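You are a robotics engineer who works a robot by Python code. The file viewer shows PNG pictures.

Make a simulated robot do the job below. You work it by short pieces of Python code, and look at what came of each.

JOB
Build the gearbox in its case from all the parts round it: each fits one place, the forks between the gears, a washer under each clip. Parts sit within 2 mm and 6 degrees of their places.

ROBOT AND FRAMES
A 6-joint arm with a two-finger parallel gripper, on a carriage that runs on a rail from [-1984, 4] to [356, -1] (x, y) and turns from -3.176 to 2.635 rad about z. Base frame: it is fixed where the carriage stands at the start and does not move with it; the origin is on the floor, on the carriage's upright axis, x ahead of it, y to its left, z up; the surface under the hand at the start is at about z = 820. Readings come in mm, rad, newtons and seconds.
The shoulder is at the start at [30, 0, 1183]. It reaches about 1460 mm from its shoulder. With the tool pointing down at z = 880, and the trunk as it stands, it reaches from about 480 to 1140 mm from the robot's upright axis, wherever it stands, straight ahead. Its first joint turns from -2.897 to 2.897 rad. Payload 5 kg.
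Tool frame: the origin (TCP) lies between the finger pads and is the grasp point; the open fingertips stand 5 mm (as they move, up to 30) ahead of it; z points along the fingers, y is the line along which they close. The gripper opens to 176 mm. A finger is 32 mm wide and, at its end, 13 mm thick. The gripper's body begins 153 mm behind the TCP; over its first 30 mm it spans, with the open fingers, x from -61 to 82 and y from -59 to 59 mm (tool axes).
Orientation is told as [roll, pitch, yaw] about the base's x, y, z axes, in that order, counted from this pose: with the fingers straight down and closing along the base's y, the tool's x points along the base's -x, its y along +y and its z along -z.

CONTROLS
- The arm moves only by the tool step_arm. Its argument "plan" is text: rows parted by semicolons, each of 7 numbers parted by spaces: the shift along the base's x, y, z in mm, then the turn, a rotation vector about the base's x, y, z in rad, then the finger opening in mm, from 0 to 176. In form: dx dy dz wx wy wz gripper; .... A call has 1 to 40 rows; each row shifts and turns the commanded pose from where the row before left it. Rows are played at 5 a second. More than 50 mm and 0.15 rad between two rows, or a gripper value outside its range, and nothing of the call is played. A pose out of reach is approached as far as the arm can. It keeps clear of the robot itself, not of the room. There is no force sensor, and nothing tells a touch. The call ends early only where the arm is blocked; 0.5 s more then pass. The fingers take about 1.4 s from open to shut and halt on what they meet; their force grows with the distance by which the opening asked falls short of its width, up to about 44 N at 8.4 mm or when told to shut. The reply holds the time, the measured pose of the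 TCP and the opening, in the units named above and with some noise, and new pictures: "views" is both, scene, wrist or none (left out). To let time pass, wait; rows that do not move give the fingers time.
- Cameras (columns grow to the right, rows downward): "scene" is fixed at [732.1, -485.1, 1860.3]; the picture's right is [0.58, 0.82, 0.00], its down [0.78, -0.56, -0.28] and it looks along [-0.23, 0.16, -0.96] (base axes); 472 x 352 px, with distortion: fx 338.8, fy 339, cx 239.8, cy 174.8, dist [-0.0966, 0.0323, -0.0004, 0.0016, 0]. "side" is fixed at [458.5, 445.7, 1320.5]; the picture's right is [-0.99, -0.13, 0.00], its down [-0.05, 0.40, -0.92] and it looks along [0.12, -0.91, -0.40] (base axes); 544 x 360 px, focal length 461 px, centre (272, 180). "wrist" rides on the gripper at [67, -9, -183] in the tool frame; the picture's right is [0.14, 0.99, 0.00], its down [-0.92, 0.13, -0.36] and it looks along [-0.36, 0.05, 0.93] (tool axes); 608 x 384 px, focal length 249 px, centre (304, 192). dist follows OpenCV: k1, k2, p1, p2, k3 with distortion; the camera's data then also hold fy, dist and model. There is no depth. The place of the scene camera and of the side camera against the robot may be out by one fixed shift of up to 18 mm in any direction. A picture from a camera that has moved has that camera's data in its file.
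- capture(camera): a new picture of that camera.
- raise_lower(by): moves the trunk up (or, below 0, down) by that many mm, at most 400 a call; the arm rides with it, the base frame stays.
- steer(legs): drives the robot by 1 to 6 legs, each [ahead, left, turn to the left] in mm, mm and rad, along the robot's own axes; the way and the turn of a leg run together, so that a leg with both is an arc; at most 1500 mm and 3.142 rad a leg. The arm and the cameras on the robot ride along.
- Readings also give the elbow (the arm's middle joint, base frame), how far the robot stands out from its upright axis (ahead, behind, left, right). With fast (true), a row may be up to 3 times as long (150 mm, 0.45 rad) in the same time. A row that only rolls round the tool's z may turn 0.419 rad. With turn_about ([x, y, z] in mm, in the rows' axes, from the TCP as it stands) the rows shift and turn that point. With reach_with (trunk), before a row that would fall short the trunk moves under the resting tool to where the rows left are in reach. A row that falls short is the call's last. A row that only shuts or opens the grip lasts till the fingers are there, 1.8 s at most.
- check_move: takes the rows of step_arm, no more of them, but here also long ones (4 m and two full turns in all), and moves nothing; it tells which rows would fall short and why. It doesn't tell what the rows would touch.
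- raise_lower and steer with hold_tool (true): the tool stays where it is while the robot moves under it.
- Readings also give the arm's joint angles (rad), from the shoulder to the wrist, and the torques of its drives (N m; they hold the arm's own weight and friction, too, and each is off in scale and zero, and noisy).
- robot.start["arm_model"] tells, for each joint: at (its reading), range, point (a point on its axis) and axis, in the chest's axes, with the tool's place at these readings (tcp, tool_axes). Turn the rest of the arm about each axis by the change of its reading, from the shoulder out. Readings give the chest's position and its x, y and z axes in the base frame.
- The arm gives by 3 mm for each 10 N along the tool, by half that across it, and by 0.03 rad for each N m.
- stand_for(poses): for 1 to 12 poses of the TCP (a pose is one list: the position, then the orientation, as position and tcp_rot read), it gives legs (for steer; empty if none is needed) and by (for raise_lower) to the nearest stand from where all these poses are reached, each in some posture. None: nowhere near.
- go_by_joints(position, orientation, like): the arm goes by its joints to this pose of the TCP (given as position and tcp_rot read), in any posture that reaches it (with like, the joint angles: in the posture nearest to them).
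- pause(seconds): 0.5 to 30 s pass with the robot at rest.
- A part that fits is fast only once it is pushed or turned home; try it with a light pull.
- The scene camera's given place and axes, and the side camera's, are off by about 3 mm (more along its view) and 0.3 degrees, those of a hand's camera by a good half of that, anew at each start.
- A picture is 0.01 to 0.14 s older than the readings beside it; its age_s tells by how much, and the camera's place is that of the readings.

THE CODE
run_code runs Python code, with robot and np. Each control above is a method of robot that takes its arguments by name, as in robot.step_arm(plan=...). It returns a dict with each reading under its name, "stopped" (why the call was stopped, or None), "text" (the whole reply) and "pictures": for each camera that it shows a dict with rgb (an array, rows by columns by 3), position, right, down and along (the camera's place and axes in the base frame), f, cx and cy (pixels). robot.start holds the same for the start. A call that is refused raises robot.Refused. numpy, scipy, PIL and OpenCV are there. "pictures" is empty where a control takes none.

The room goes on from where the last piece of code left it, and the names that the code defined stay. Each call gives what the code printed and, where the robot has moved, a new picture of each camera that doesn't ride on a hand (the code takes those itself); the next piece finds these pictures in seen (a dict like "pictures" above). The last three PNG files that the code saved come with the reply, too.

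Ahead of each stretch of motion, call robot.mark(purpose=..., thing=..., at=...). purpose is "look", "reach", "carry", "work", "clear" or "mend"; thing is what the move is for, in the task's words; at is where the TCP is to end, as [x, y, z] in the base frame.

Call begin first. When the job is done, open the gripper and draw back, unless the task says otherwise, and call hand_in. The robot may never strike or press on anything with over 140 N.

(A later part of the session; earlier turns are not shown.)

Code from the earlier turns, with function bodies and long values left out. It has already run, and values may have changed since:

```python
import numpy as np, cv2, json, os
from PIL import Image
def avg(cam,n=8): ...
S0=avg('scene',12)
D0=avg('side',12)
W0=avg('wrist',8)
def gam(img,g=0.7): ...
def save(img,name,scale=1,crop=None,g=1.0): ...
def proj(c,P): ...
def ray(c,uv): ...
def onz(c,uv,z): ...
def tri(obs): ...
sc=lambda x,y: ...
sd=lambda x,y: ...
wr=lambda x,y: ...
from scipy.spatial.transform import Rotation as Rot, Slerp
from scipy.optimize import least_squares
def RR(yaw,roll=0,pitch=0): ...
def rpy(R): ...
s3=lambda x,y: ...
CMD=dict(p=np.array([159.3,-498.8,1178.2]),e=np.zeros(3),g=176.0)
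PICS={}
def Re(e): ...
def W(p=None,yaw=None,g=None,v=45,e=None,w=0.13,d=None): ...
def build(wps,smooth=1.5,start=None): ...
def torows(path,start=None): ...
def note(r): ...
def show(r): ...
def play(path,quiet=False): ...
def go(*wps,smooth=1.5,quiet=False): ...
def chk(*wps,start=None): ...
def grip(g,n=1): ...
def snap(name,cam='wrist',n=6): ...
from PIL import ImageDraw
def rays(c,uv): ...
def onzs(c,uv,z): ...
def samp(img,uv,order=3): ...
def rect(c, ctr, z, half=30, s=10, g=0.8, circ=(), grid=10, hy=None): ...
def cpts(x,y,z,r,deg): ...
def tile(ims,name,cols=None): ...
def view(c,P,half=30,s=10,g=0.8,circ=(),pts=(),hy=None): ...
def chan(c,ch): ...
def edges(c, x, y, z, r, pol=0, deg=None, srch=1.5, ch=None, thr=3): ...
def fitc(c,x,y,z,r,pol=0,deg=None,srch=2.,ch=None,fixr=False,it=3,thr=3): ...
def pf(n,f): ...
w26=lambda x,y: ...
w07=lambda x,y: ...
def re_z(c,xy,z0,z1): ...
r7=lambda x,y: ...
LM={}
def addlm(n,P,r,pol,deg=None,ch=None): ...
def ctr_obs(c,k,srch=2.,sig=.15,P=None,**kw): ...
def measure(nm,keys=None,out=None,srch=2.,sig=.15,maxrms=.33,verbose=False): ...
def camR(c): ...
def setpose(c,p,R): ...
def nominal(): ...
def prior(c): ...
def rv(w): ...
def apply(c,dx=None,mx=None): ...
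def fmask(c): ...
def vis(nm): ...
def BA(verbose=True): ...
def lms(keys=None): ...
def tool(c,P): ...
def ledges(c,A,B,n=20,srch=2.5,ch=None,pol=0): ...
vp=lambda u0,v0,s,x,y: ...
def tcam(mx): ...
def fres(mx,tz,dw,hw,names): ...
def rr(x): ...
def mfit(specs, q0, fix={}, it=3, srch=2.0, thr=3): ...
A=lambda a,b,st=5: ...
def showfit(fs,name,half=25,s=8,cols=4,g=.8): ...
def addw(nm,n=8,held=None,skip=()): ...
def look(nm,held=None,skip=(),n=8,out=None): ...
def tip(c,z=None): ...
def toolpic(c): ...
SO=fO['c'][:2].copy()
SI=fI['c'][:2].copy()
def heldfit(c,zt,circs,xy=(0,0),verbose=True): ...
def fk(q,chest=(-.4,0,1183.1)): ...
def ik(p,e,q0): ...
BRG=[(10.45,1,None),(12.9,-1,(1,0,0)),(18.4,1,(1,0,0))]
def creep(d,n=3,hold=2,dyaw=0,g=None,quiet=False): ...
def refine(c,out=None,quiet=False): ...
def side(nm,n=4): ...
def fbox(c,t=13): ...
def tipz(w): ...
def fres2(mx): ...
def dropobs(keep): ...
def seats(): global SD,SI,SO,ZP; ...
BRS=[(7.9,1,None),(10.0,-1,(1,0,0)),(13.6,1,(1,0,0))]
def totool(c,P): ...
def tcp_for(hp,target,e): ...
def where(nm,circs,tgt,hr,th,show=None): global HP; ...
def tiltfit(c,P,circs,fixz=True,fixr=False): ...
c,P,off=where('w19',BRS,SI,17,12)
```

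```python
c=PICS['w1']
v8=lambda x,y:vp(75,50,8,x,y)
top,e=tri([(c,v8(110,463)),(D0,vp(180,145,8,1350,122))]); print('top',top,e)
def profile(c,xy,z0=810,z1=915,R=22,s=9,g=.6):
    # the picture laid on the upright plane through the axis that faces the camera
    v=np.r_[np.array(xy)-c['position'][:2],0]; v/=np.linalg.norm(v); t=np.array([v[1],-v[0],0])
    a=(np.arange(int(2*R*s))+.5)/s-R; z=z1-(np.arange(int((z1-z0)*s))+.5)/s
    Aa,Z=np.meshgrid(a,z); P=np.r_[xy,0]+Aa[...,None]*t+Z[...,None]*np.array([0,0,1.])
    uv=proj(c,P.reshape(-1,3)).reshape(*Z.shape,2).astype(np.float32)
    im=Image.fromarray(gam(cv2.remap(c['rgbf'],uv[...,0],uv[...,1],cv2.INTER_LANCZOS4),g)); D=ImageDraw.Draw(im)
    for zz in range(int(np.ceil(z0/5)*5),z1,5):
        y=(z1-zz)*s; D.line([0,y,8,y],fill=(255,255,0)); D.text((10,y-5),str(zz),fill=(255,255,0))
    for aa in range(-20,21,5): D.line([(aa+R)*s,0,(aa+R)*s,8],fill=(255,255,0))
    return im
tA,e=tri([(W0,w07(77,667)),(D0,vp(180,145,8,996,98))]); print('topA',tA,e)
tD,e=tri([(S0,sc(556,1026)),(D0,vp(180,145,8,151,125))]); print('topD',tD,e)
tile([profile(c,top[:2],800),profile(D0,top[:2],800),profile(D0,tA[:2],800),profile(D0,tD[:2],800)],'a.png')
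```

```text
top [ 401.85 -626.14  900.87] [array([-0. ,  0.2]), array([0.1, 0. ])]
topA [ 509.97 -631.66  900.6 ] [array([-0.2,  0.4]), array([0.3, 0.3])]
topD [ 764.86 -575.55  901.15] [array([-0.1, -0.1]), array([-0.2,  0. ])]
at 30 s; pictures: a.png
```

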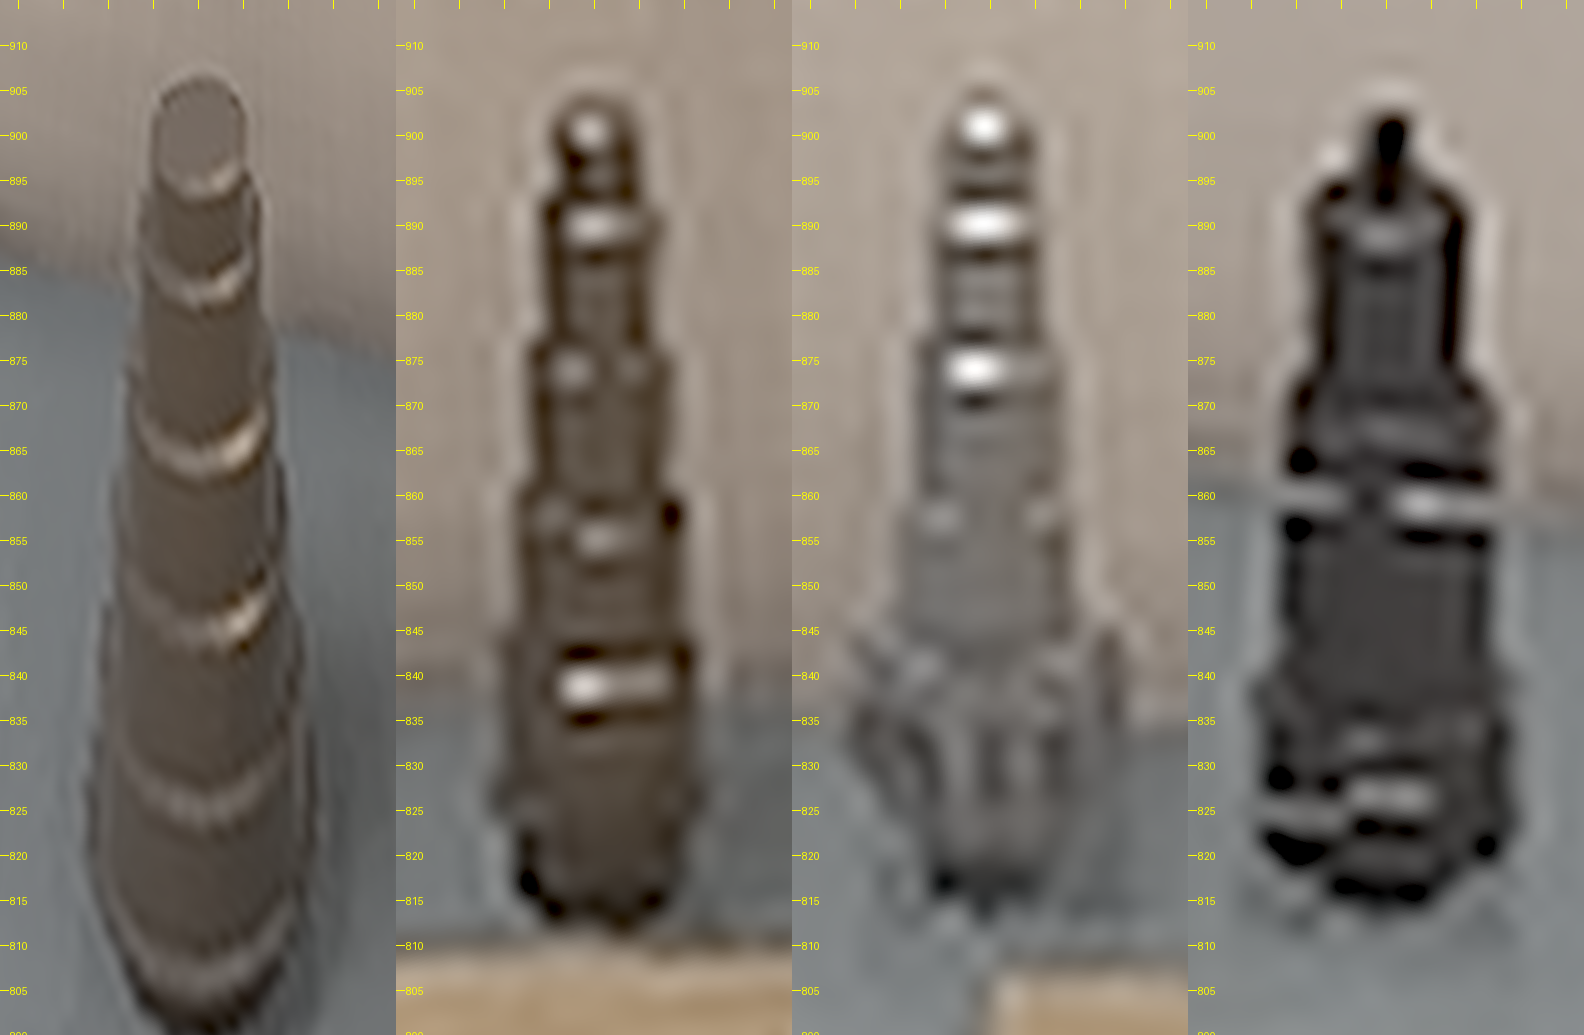

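```python
robot.mark(purpose='clear',thing='small bearing',at=[658,-318,915])
e=CMD['e'].copy(); p=CMD['p']+[0,0,1.0]
path=np.array([np.r_[p,e,36],np.r_[p+[0,0,.5],e,42]])
st=dict(p=path[-1,:3],e=e,g=42)
path=np.r_[path,build([W(d=[0,0,40],v=25,g=56)],1.,st)]
play(path)
c=look('w20')
for nm,P0,C in (('O',SO,BRG),('I',SI,BRS)):
    fs=[fitc(c,*P0,849.7,q[0],q[1],ch=q[2]) for q in C]; print(nm,np.mean([f['c'] for f in fs],0),[round(float(2*f['c'][3]),2) for f in fs])
robot.mark(purpose='reach',thing='brown output shaft',at=[402,-622,900])
print(chk(W([560,-420,945],yaw=-.9,g=80),W([425,-545,945],e=[0,0,-np.pi/2],g=90),W([402,-622,900],e=[-.14,0,-np.pi/2])))
r=go(W([560,-420,945],yaw=-.9,g=80),W([425,-545,945],yaw=-np.pi/2,g=90))
c=look('w21',n=14); save(c['rgbf'],'a.png',2.6,(0,0,608,330),0.8)
```

```text
t=31.7 pos [ 658.3 -313.9  919.2] err [-1.49  0.13  0.8 ] rot [-0.001, -0.004, -0.274] rerr(mrad) [-2. -4. -4.] w 55.5 tau [0.41, -56.16, 1.07, -11.35, 0.36, -0.23, -0.03] 
w20 pt [ 657.78 -313.79  918.8 ] err [-2.01  0.24  0.4 ] rerr [-1. -6. -4.] dx [-0.6  0.5 -0.1 -0.2 -1.1  0.8] n 9 rms 0.08
O [ 606.97 -314.67  849.7    13.94] [21.03, 26.1, 36.51]
I [ 661.21 -314.99  849.7    10.55] [16.1, 19.34, 27.87]
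every row is in reach
t=34.5 pos [ 422.4 -544.1  945.4] err [-2.6  0.9  0.4] rot [0.01, 0.004, -1.571] rerr(mrad) [  4. -10.  -0.] w 89.0 tau [-0.01, -53.56, 1.07, -11.67, 0.61, -0.27, -0.31] 
w21 pt [ 422.23 -545.28  944.44] err [-2.77 -0.28 -0.56] rerr [ 5. -9. -3.] dx [-0.2 -0.2  0.1  1.   0.5 -2.2] n 6 rms 0.12
at 34 s; pictures: scene, side, a.png
```

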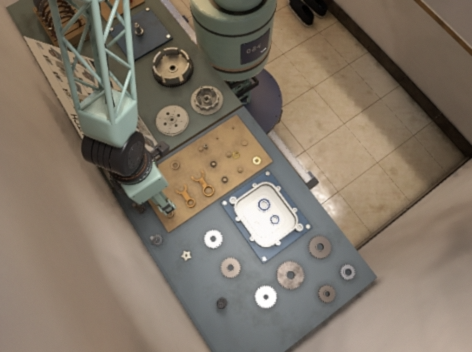

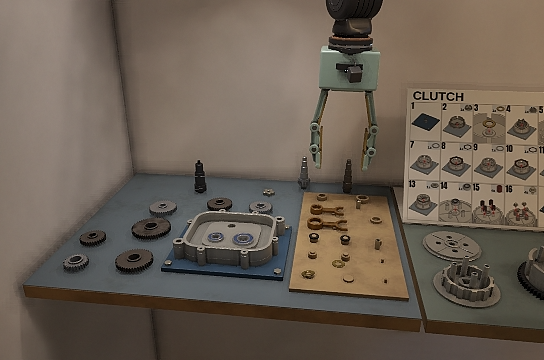

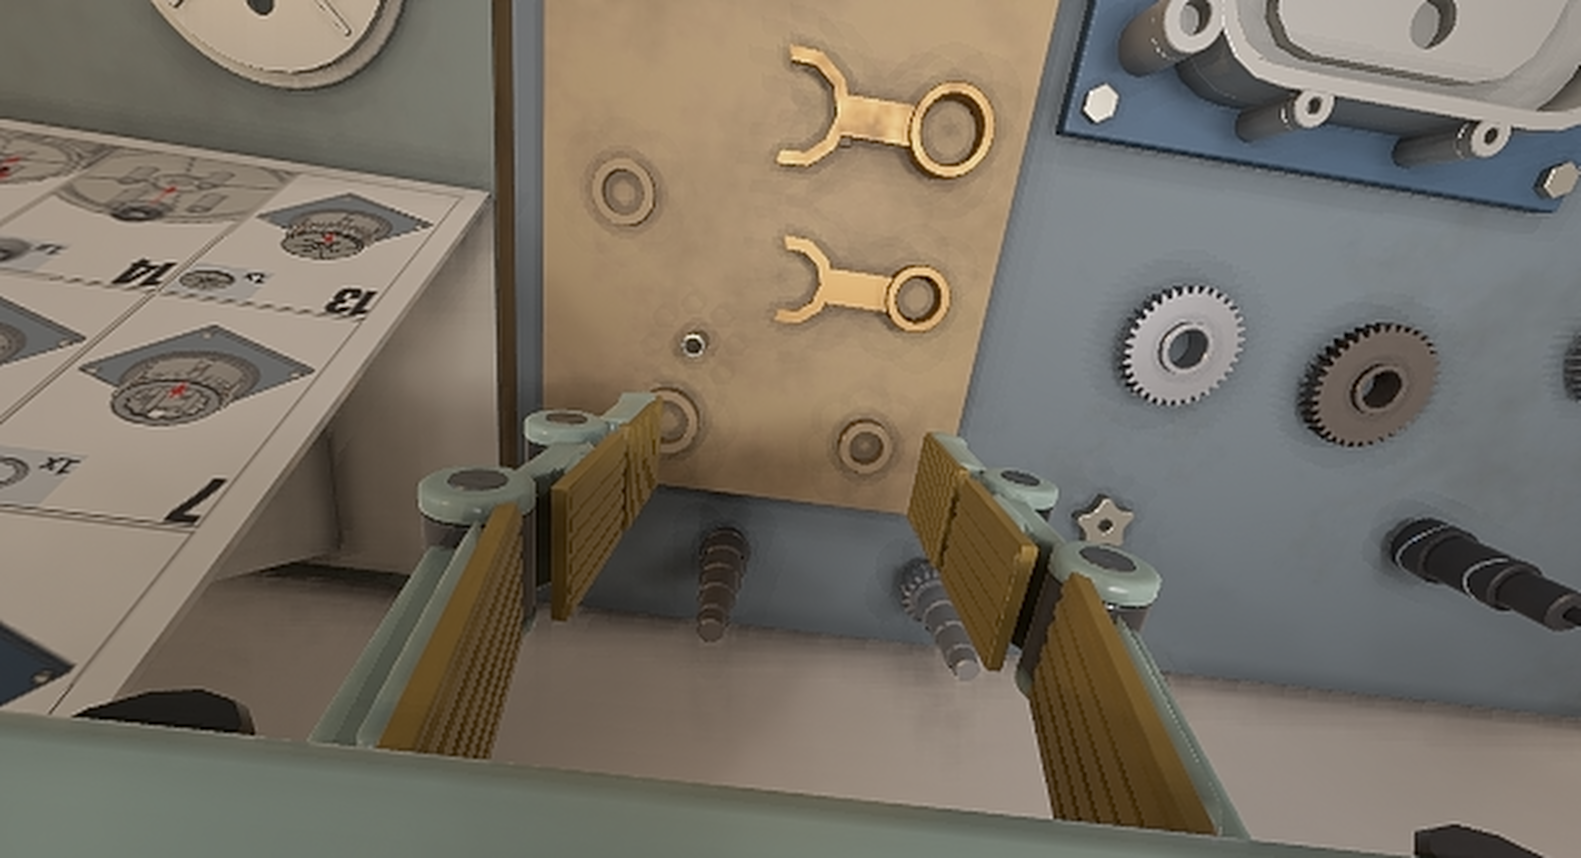

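```python
c=PICS['w21']; c1=PICS['w1']
for n,a,b,r,pol in [('sp3',(623,191),(717,188),8.7,1),('sp2',(668,421),(498,213),12.3,1),('forkS',(917,298),(641,461),9,1),('dow2',(693,345),(578,255),4,1)]:
    P,e=tri([(c,w26(*a)),(c1,w26(*b))]); print(n,P,e); addlm(n,P,r,pol)
addlm('sp1',onz(c,w26(865,447),833),8.5,1)
LM['forkB']['r']=16.2
for nm in ('w1','w21','w14','w20'): print(nm,measure(nm,vis(nm),srch=2.,maxrms=.4,out='a.png' if nm=='w21' else None))
dropobs(['S0','D0','w0','w1','w2','w3','w4','w6','w12','w14','w20','w21'])
BA(); seats(); lms()
save(c['rgbf'],'b.png',8,(215,10,395,195),.8)
save(c['rgbf'],'c.png',8,(410,100,608,260),.55)
```

```text
sp3 [ 342.68 -463.82  831.01] [array([-0.,  0.]), array([0., 0.])]
sp2 [ 366.73 -561.04  826.3 ] [array([-0.3,  0.3]), array([0.4, 0.4])]
forkS [ 472.48 -489.21  834.16] [array([ 0., -0.]), array([-0., -0.])]
dow2 [ 378.22 -520.82  842.18] [array([ 0.3, -0.3]), array([-0.3, -0.3])]
w1 ['bossL', 'b1', 'b5', 'b6', 'bolt3', 'clip1', 'clip2', 'w2', 'g7', 'forkB', 'sp3', 'dow2']
w21 ['b4', 'b5', 'bolt3', 'g7', 'forkB', 'g6', 'sp3', 'dow2', 'sp1']
w14 ['bolt1', 'clip1', 'w1', 'clip2', 'w2', 'forkB', 'sp1']
w20 ['bossL', 'b1', 'b3', 'b5', 'b6', 'bolt1', 'bolt3', 'g7', 'star']
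BA chi2/n 0.38 mount [ 0.41  0.8  -1.77 -2.92  2.28  1.61] sd [0.22 0.18 0.15 0.72 0.89 0.69]
D0 [ 0.2   0.08 -1.13  1.59  2.03 -1.32] n 16 rms 0.26 []
S0 [ -0.66   2.43 -11.48   0.53   0.08  -1.05] n 16 rms 0.13 []
w0 [ 0.13  0.11  0.08  1.4  -0.83 -0.2 ] n 8 rms 0.07 []
w1 [-0.04 -0.28 -0.   -0.81  0.47  0.49] n 13 rms 0.06 []
w12 [ 0.38 -0.3  -0.35  0.02 -0.51 -1.21] n 11 rms 0.05 []
w14 [-0.04 -0.3  -0.2  -0.75 -0.12  1.01] n 8 rms 0.06 []
w2 [ 0.1  -0.06  0.21  0.31 -0.12  0.74] n 15 rms 0.05 []
w20 [-0.41  0.38 -0.12  0.27 -0.02  0.6 ] n 9 rms 0.06 []
w21 [-0.1  -0.02 -0.06  0.38 -0.01 -1.57] n 9 rms 0.05 []
w3 [ 0.   -0.05  0.25 -1.29  0.32  0.31] n 9 rms 0.06 []
w4 [ 0.2   0.09 -0.14  0.92  0.5   0.19] n 5 rms 0.07 []
w6 [-0.24  0.44  0.34 -0.04  0.66 -0.65] n 10 rms 0.07 []
seat O [ 607.   -314.57  844.48   21.28] d=42.56 rms 0.16 105
seat I [ 661.22 -314.79  844.38   16.26] d=32.53 rms 0.13 55
seat D [ 640.91 -366.76  844.59    8.23] d=16.47 rms 0.12 86
bossL [ 544.95 -382.35  859.54] [0.16 0.14 0.29] [21.8, 21.3, 21.6, 21.3, 21.4, 21.4, 21.4]
bossR [ 721.44 -272.78  859.54] [0.34 0.22 0.29] [21.6, 21.6]
b1 [ 544.97 -304.32  859.53] [0.16 0.13 0.29] [13.5, 13.2, 13.4, 13.4, 13.5, 13.2, 13.5, 13.3]
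b2 [ 673.32 -252.87  859.55] [0.33 0.25 0.29] [13.8]
b3 [ 721.07 -350.12  859.55] [0.31 0.21 0.29] [13.3, 13.6]
b4 [ 667.83 -402.71  859.55] [0.25 0.19 0.29] [13.9, 13.6, 13.4, 13.9]
b5 [ 597.81 -402.59  859.56] [0.19 0.16 0.29] [13.7, 13.3, 13.4, 13.5, 13.2, 14.0]
b6 [ 593.14 -252.44  859.55] [0.19 0.15 0.29] [13.3, 13.6, 13.5, 13.4]
bolt1 [ 532.16 -243.22  830.39] [0.18 0.16 0.33] [12.5, 12.3, 12.7, 12.2, 12.5, 12.5, 12.6, 12.3]
bolt2 [ 734.42 -243.91  830.39] [0.4  0.28 0.34] [12.8, 12.5]
bolt3 [ 531.7  -405.39  830.38] [0.18 0.17 0.33] [12.2, 12.1, 12.4, 12.1, 12.0, 12.1, 12.3]
bolt4 [ 733.64 -406.3   830.39] [0.5  0.36 0.34] [12.6]
brgSm [ 521.14 -357.09  837.38] [0.16 0.14 0.34] [31.7, 31.6, 31.2, 33.1, 31.5, 31.4, 31.5]
clip1 [ 472.75 -364.28  834.81] [0.17 0.16 0.43] [21.0, 20.5, 21.3, 20.4]
w1 [ 477.82 -245.37  828.04] [0.19 0.23 0.53] [23.9, 23.9, 24.0, 23.4]
clip2 [ 410.7  -364.02  835.66] [0.2  0.2  0.59] [20.6, 20.2]
w2 [ 423.95 -287.58  825.36] [0.2  0.26 0.63] [21.9, 22.8]
g7 [ 600.45 -494.25  831.39] [0.24 0.23 0.36] [17.7, 17.8, 16.4, 17.8, 17.7, 17.8, 18.0]
star [ 594.2  -586.59  823.67] [0.28 0.43 0.5 ] [7.1, 5.7, 7.2, 7.1, 7.1]
forkB [ 472.66 -424.27  837.13] [0.2  0.18 0.48] [32.5, 32.6, 32.7]
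brgBig [ 623.25 -189.3   827.34] [0.35 0.24 0.82] [42.0]
g6 [ 697.83 -500.18  831.3 ] [0.35 0.29 0.4 ] [17.4, 17.5, 17.5, 17.8]
g2 [ 803.51 -252.36  830.94] [0.78 0.91 1.07] []
sp3 [ 342.22 -463.87  828.11] [0.31 0.25 1.39] [17.6, 17.8]
sp2 [ 366.73 -561.04  826.3 ]  []
forkS [ 472.48 -489.21  834.16]  []
dow2 [ 378.28 -521.04  842.63] [0.24 0.4  1.43] [6.8, 6.8]
sp1 [ 462.19 -559.12  834.19] [0.26 0.4  0.69] [16.5, 16.3]
at 34 s; pictures: a.png, b.png, c.png
```

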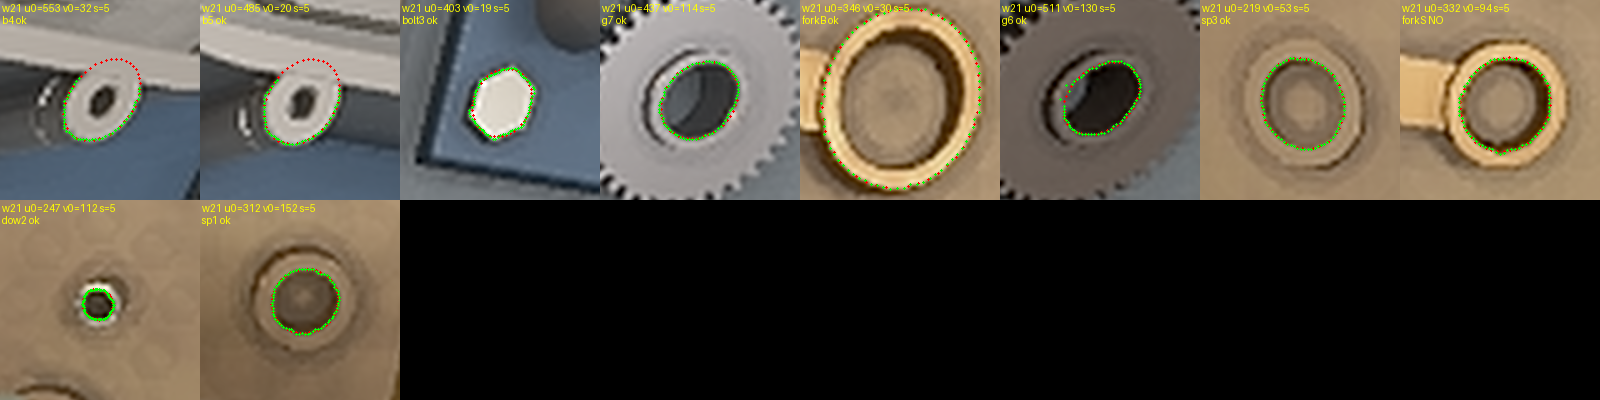

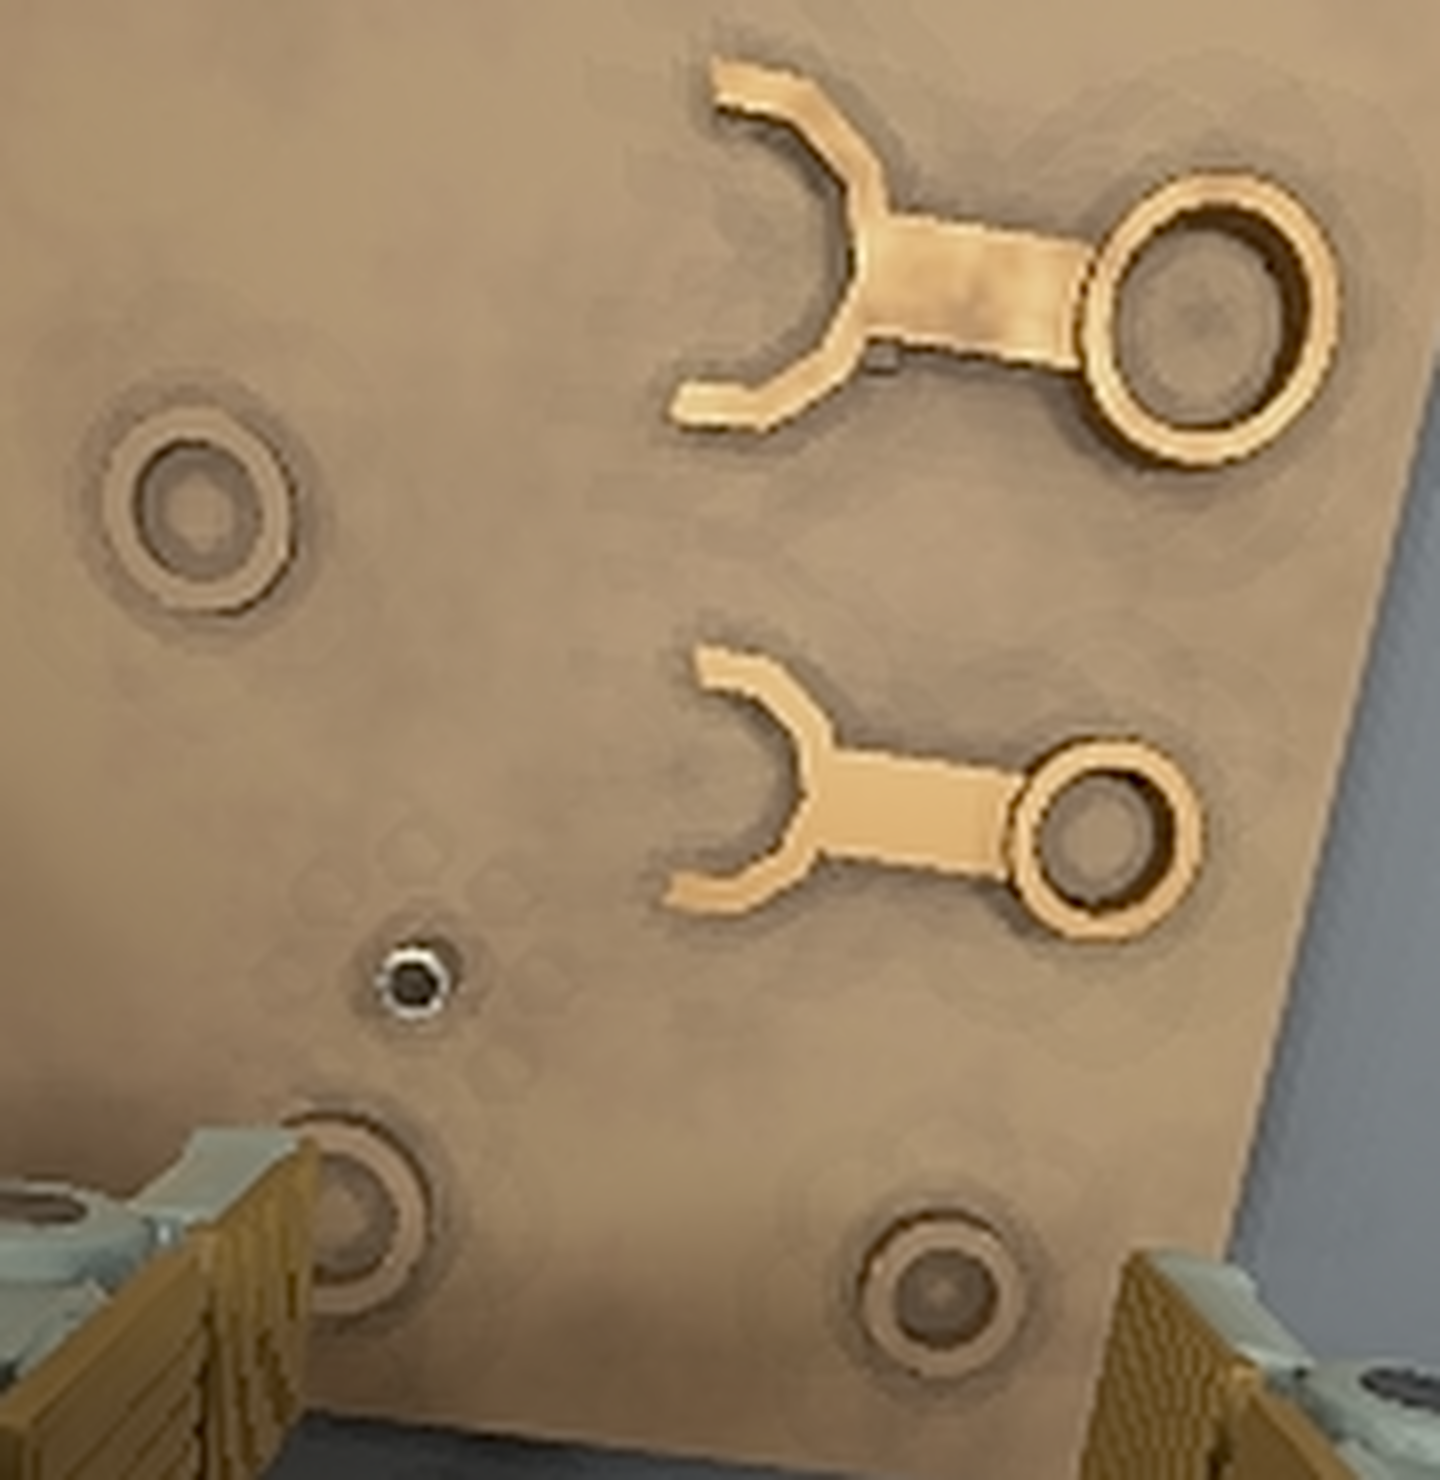

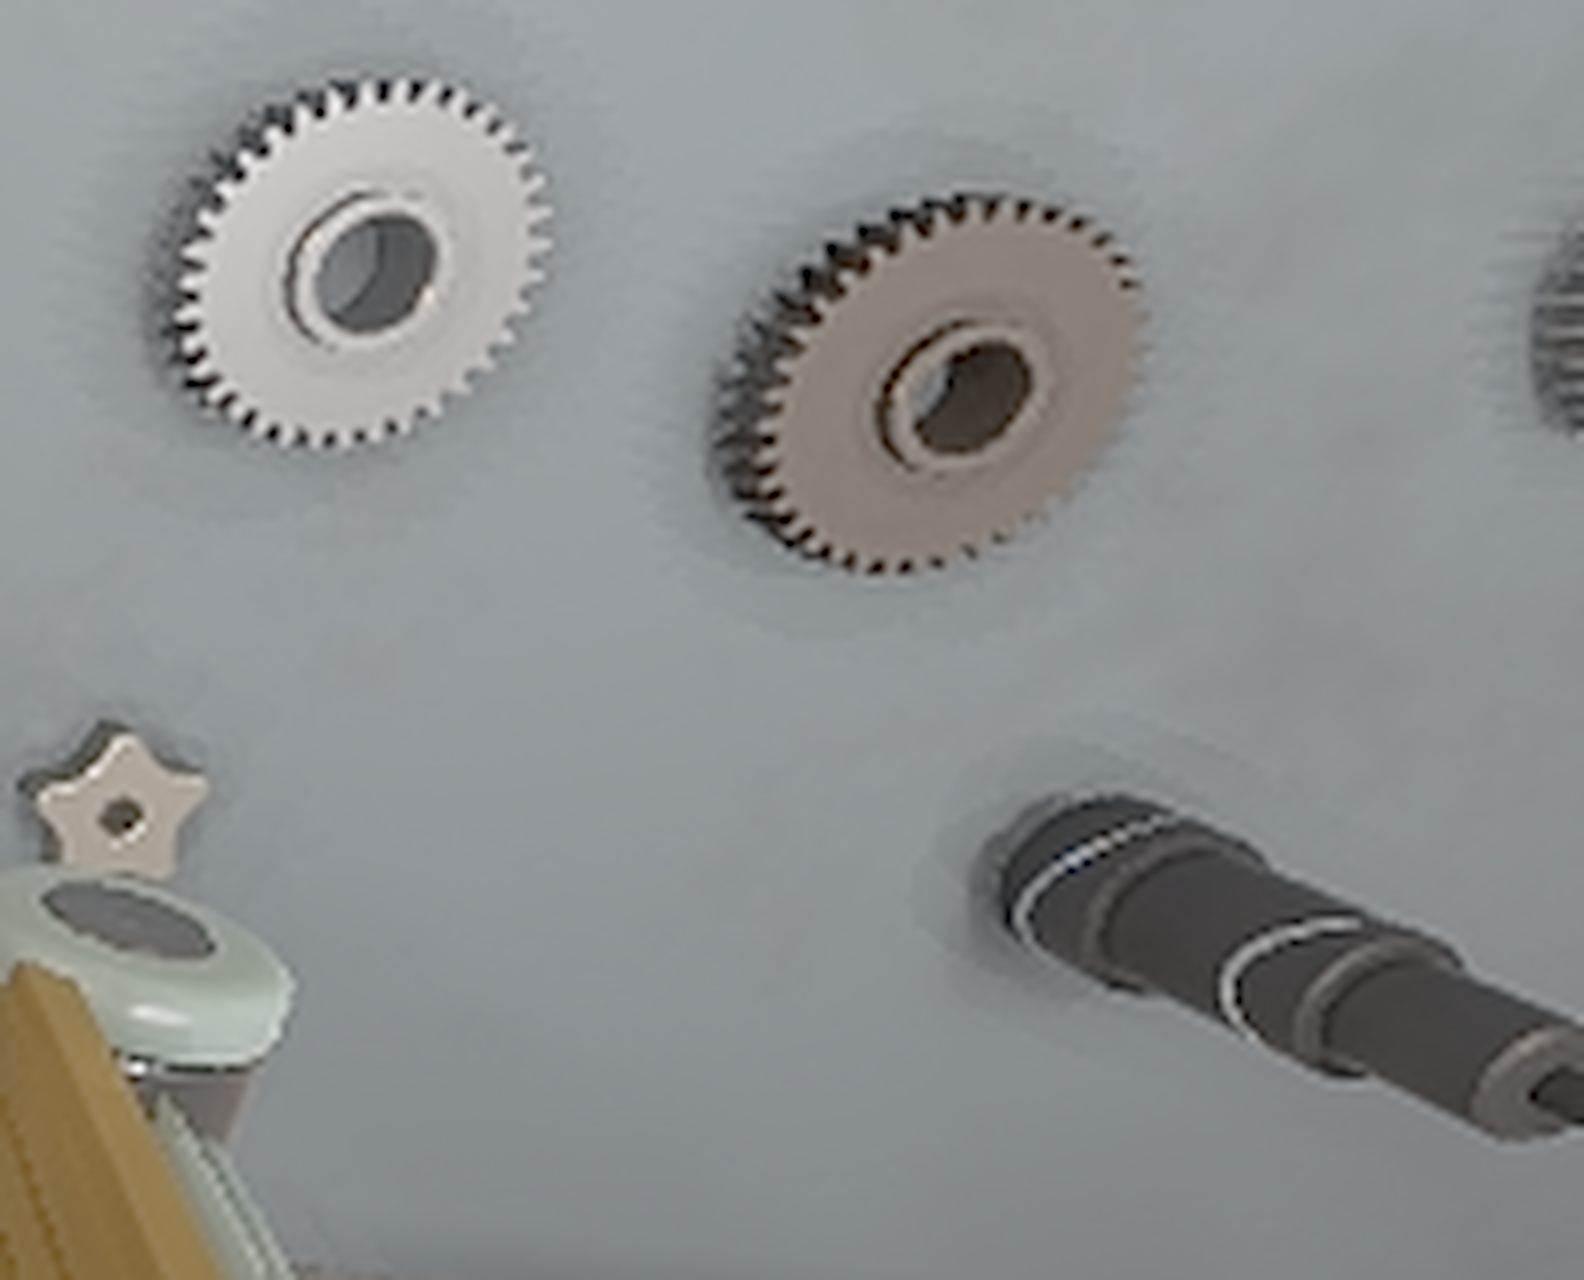

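```python
c=PICS['w21']; c1=PICS['w1']
f=mfit([('w1',1,None),('w21',1,A(-80,80))],[367,-560,833,11],srch=2.5); pf('sp2 bore',f)
f2=mfit([('w1',1,None),('w21',1,None),('w14',1,None)],[472.5,-489.2,837,8.3],srch=2.); pf('forkS bore',f2)
f3=mfit([('w1',-1,None),('w21',-1,None)],[*f2['c'][:3],12.3],fix={2:837.1},srch=2.); pf('forkS outer',f3)
f4=mfit([('w1',1,None),('w21',1,None),('w14',1,None)],[*LM['forkB']['P'],12.3],srch=2.); pf('forkB bore',f4)
print('jaw tips',tri([(c,vp(215,10,8,668,415)),(c1,vp(275,70,8,87,478))]),tri([(c,vp(215,10,8,708,57)),(c1,vp(275,70,8,358,518))]))
tile([rect(c,(440,-457),833,55,8,hy=60),rect(c1,(440,-457),833,55,8,hy=60)],'a.png')
dt=onz(c,w26(1568,609),891)
print(dt,tri([(c,vp(410,100,8,1545,1085)),(D0,vp(180,145,8,153,153))]))
tile([profile(c,tD[:2],800),profile(D0,tD[:2],800),profile(c,tA[:2],800),profile(c,top[:2],800)],'b.png')
print(tri([(c,w26(965,668)),(W0,w07(77,667)),(D0,vp(180,145,8,996,98))]),tri([(c,w26(710,629)),(c1,v8(110,463))]))
```

```text
sp2 bore [ 367.11 -558.73  834.36   10.68] d=21.37 rms 0.17 105
forkS bore [ 472.33 -489.23  837.29   10.11] d=20.21 rms 0.18 216
forkS outer [ 472.33 -489.27  837.1    13.17] d=26.34 rms 0.28 144
forkB bore [ 472.56 -424.23  837.44   13.16] d=26.31 rms 0.16 216
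jaw tips (array([ 404.43, -444.67,  836.19]), [array([-0.2,  0.2]), array([0.2, 0.2])]) (array([ 404.77, -402.79,  830.85]), [array([ 0.3, -0.3]), array([-0.2, -0.3])])
[ 764.86 -575.11  891.  ] (array([ 764.58, -576.33,  891.64]), [array([-0.1, -0. ]), array([-0., -0.])])
(array([ 509.81, -631.26,  900.55]), [array([0.2, 0.4]), array([-0.1,  0.4]), array([0.3, 0.4])]) (array([ 401.12, -622.69,  904.82]), [array([-0.1,  0.1]), array([0.3, 0.1])])
at 34 s; pictures: a.png, b.png
```

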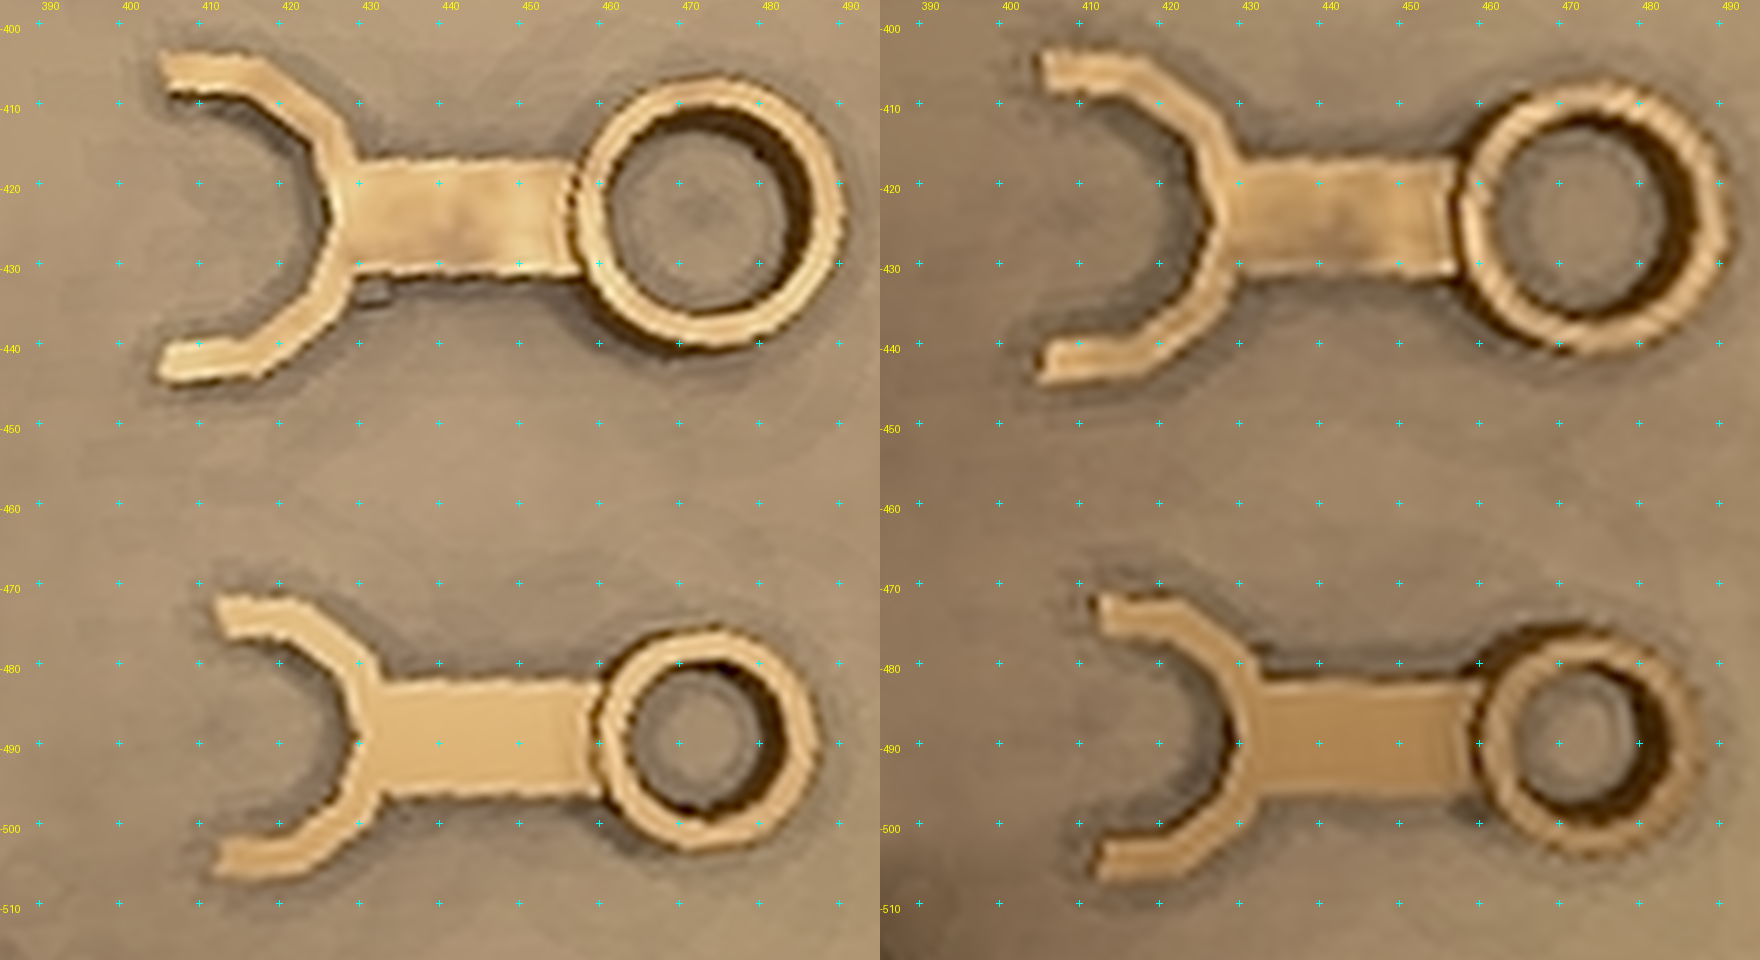

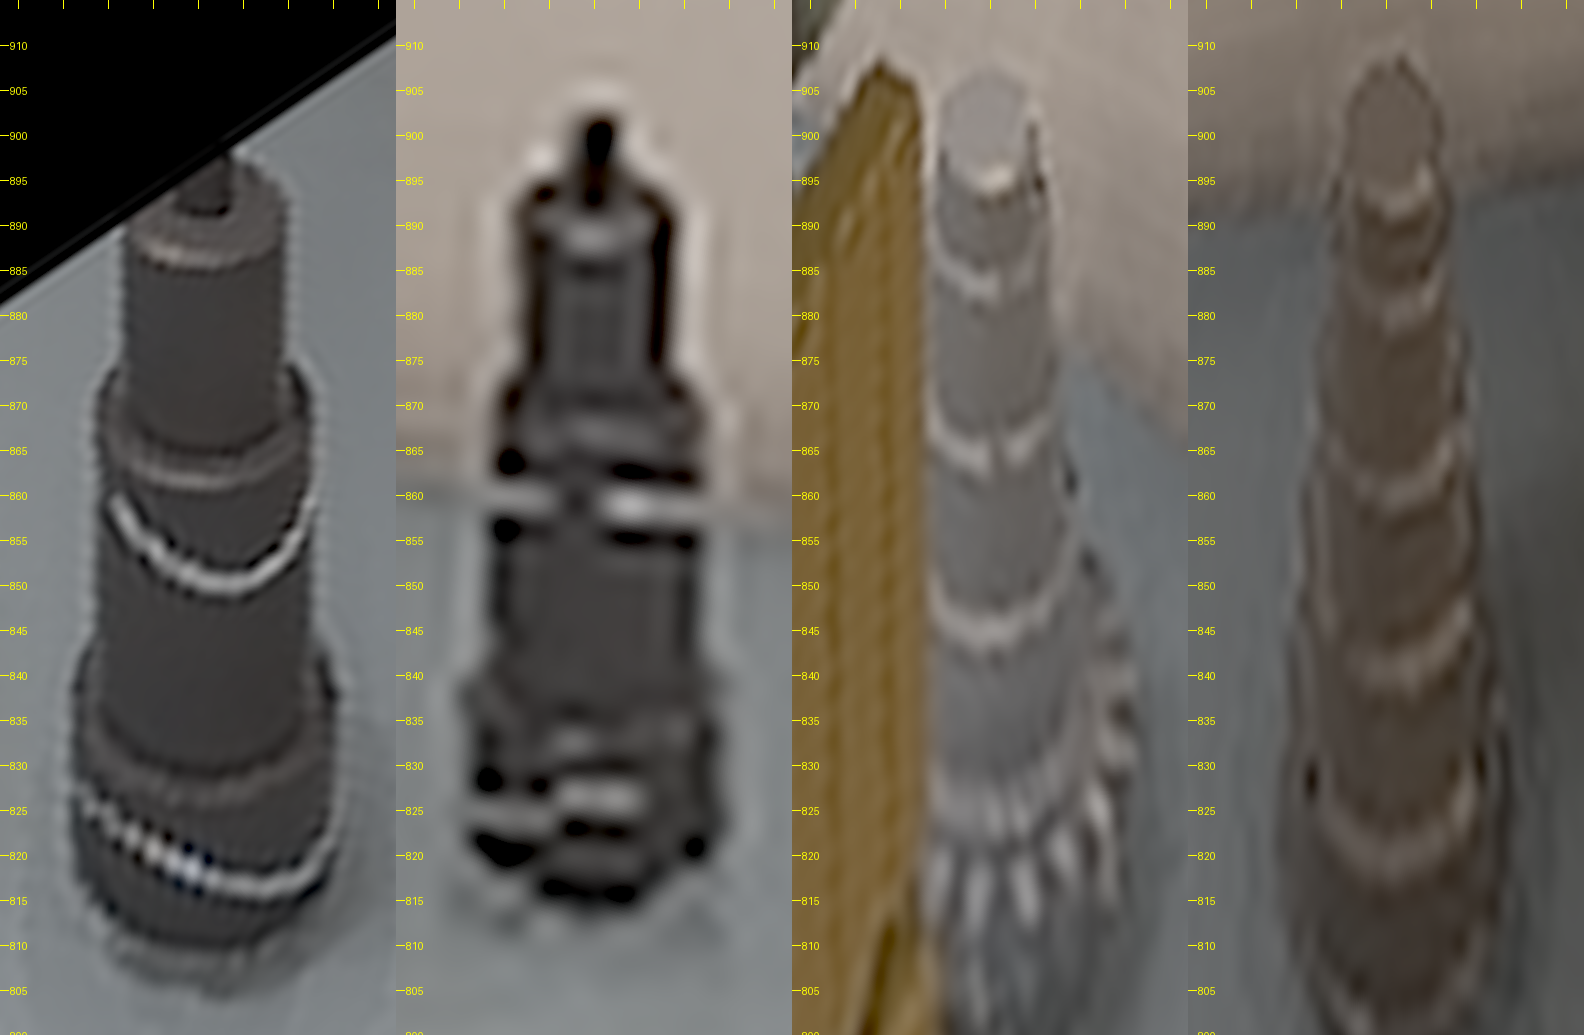

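```python
for nm,uv in (('w1',v8(110,463)),('w21',w26(710,629))): print(onz(PICS[nm],uv,900.8))
fT=mfit([('w1',0,None),('w21',0,None)],[401.6,-625.8,900.8,4.8],fix={2:900.8},srch=1.5); pf('top B',fT)
SB=fT['c'][:2].copy()
eS=np.array([-.14,0,-np.pi/2])
def eul(yaw,lean=0.):
    # lean>0: the hand's body leans toward its camera side
    R=RR(yaw)@Rot.from_rotvec([0,-lean,0]).as_matrix(); e=rpy(R); e[2]+=2*np.pi*np.round((yaw-e[2])/(2*np.pi)); return e
eS=eul(-np.pi/2,.14); print(eS,Re(eS)@[0,0,-200])
def tcp_tip(P,e,w): return np.array(P,float)-Re(e)@[0,0,tipz(w)]
pG=tcp_tip([*SB,861.5],eS,16); print(pG)
print(chk(W(pG+[0,12,52],e=eS,g=50),W(pG)))
```

```text
[ 401.64 -626.12  900.8 ]
[ 401.05 -625.07  900.8 ]
top B [ 401.41 -625.52  900.8     5.49] d=10.99 rms 0.29 141
[ 0.   -0.14 -1.57] [ -0.    27.91 198.04]
[ 401.41 -621.1   892.87]
every row is in reach
at 34 s; pictures: scene, side
```

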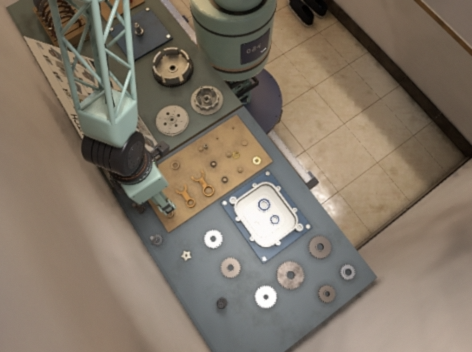

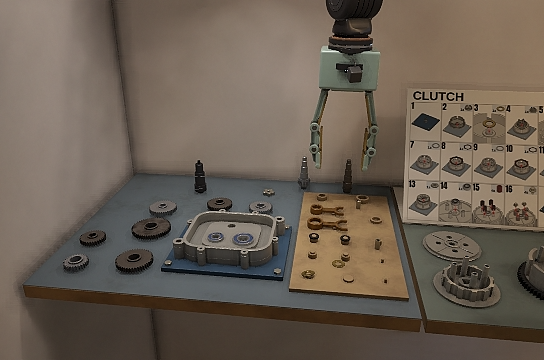

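```python
r=go(W(pG+[0.4,14,36],e=eS,g=50,v=28),W(pG+[0.4,0,0],g=44,v=14),W(pG+[0.4,0,0]))
c=look('w22',n=12); print('tip',tip(c)); d=side('d22')
STB=[(900.8,5.3),(891.5,6.7),(875,8.2),(858.5,9.7),(842,11.2),(828,12.5)]
tile([view(c,[*SB,865],45,10,g=.55,circ=[(*SB,z,r) for z,r in STB]),view(d,[*SB,870],45,10,g=.55,pts=[fbox(c)])],'a.png')
save(d['rgbf'],'b.png',4,(280,0,420,210),0.6)
```

```text
t=36.2 pos [ 401.5 -620.2  893.5] err [-0.31  0.9   0.63] rot [0.001, -0.14, -1.574] rerr(mrad) [-0. -1. -3.] w 44.3 tau [0.09, -57.36, 0.43, -11.58, 0.37, -0.66, -0.1] 
w22 pt [ 401.46 -620.65  892.31] err [-0.35  0.45 -0.57] rerr [ 1.  0. -1.] dx [ 0.   0.4 -0.4  0.3  1.4  1.2] n 4 rms 0.09
tip [ 401.45 -625.27  859.29]
at 36 s; pictures: scene, side, a.png, b.png
```

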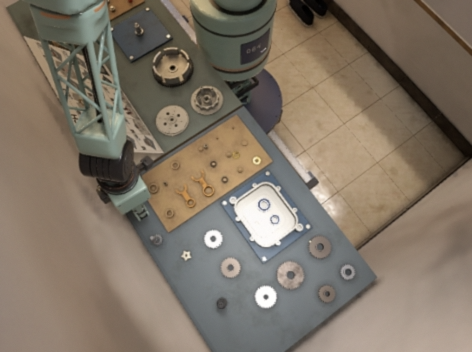

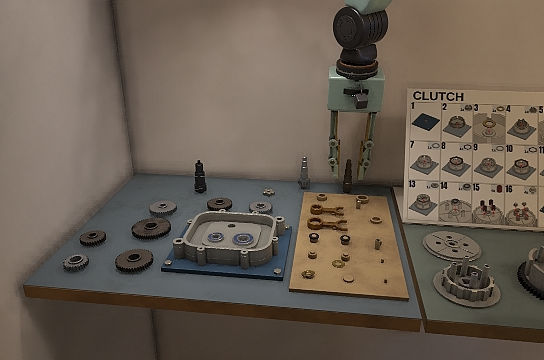

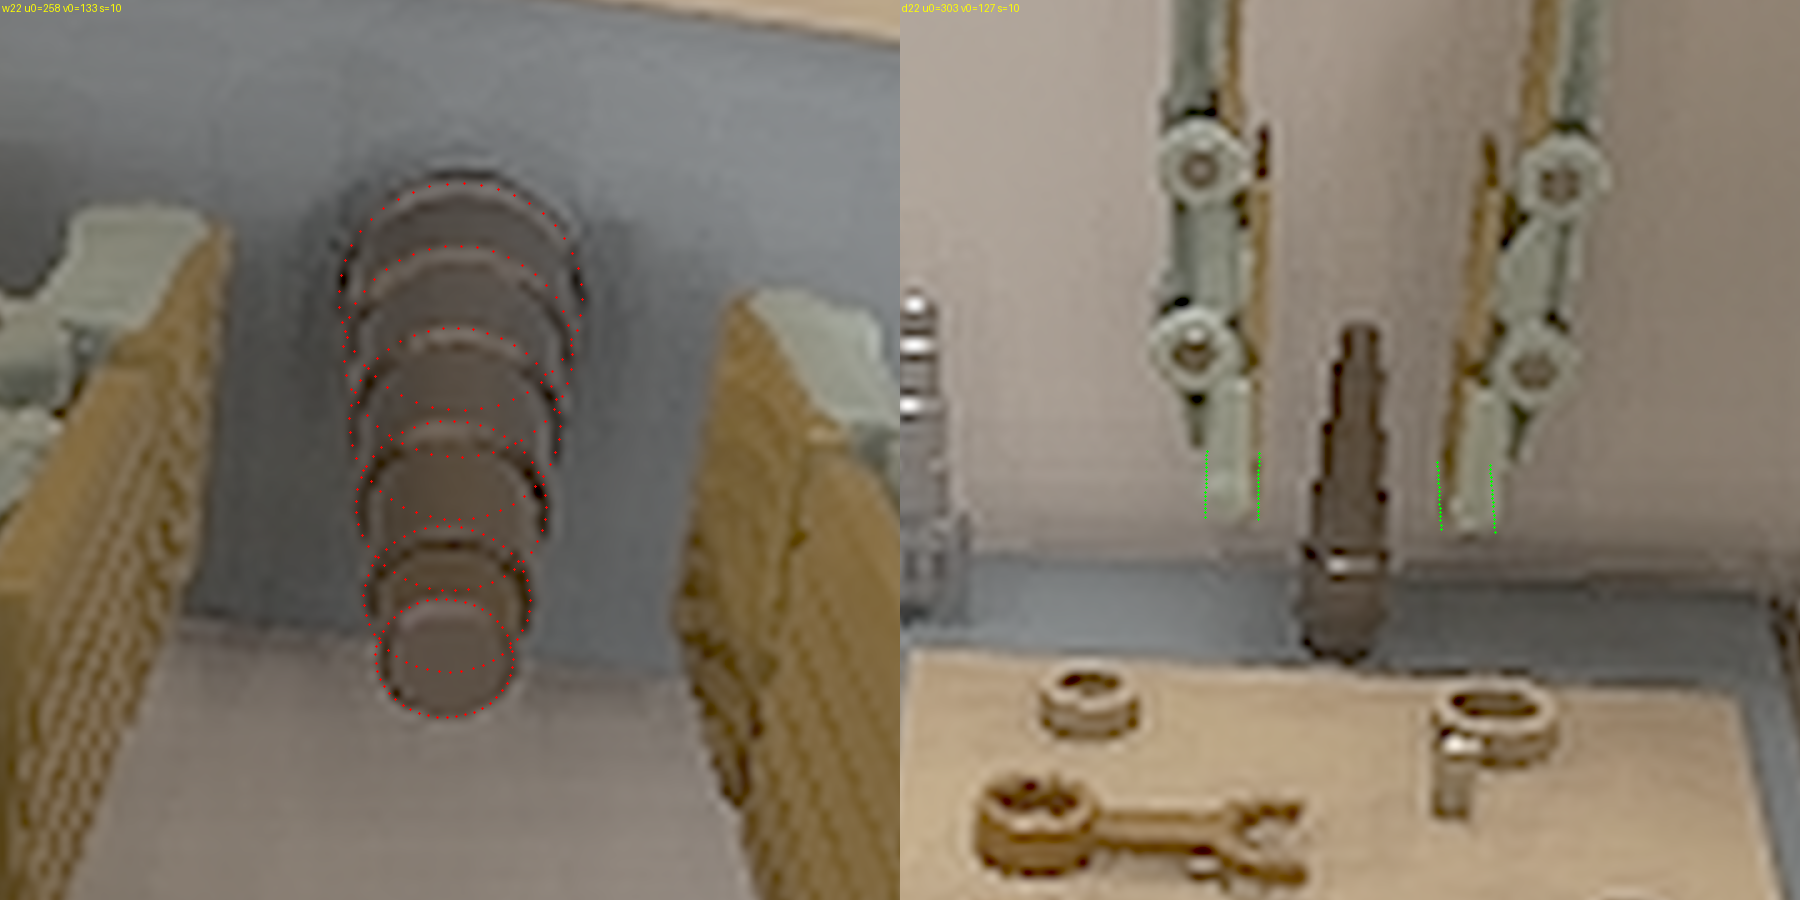

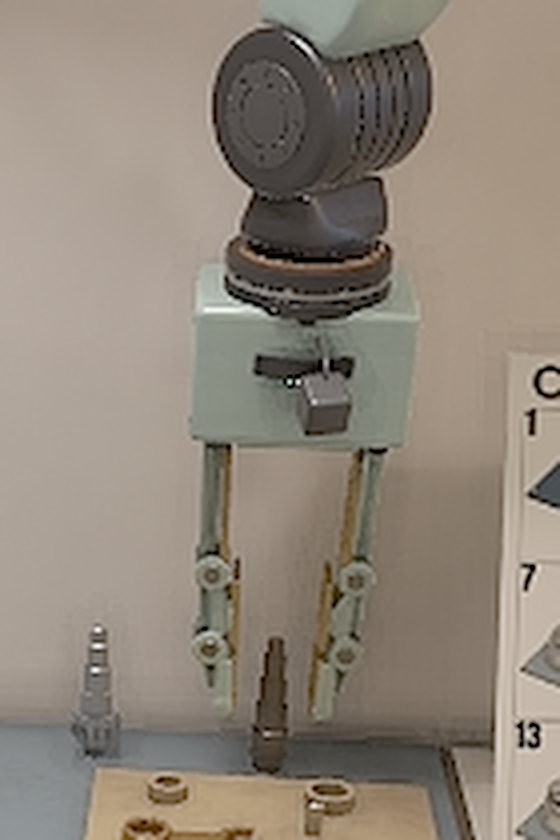

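```python
r=play(np.array([np.r_[CMD['p'],CMD['e'],24],np.r_[CMD['p'],CMD['e'],5]]))
c=look('w23',n=12); print('tip',tip(c)); d=side('d23')
tile([view(c,[*SB,865],45,10,g=.55,circ=[(*SB,z,r) for z,r in STB]),view(d,[*SB,870],45,10,g=.55,pts=[fbox(c)])],'a.png')
for nm in ('w22','w23'):
    c=PICS[nm]
    pf('top',fitc(c,*SB,900.8,5.3,1,deg=A(180,360),srch=1.5)); pf('collar',fitc(c,*SB,827.3,12.8,1,deg=A(20,160),srch=1.5)); pf('s842',fitc(c,*SB,842,11,-1,deg=A(40,140),srch=1.2,fixr=True))
```

```text
t=37.1 pos [ 401.5 -620.   893.6] err [-0.31  1.1   0.73] rot [0.001, -0.141, -1.572] rerr(mrad) [-1. -1. -1.] w 16.8 tau [-0.38, -57.12, 0.74, -11.64, 0.19, -0.64, 0.05] 
w23 pt [ 401.36 -620.4   892.56] err [-0.45  0.7  -0.31] rerr [-0.  0. -1.] dx [-0.1  0.5 -0.2  0.1  1.6 -0.1] n 3 rms 0.09
tip [ 401.34 -624.83  861.11]
top [ 401.59 -625.55  900.8     5.4 ] d=10.80 rms 0.13 37
collar [ 401.27 -624.11  827.3    12.48] d=24.96 rms 0.14 28
s842 [ 401.39 -625.32  842.     11.  ] d=22.00 rms 0.14 19
top [ 401.27 -625.52  900.8     5.35] d=10.69 rms 0.10 37
collar [ 401.04 -624.26  827.3    12.64] d=25.27 rms 0.12 26
s842 [ 401.21 -625.22  842.     11.  ] d=22.00 rms 0.11 12
at 37 s; pictures: scene, side, a.png
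```

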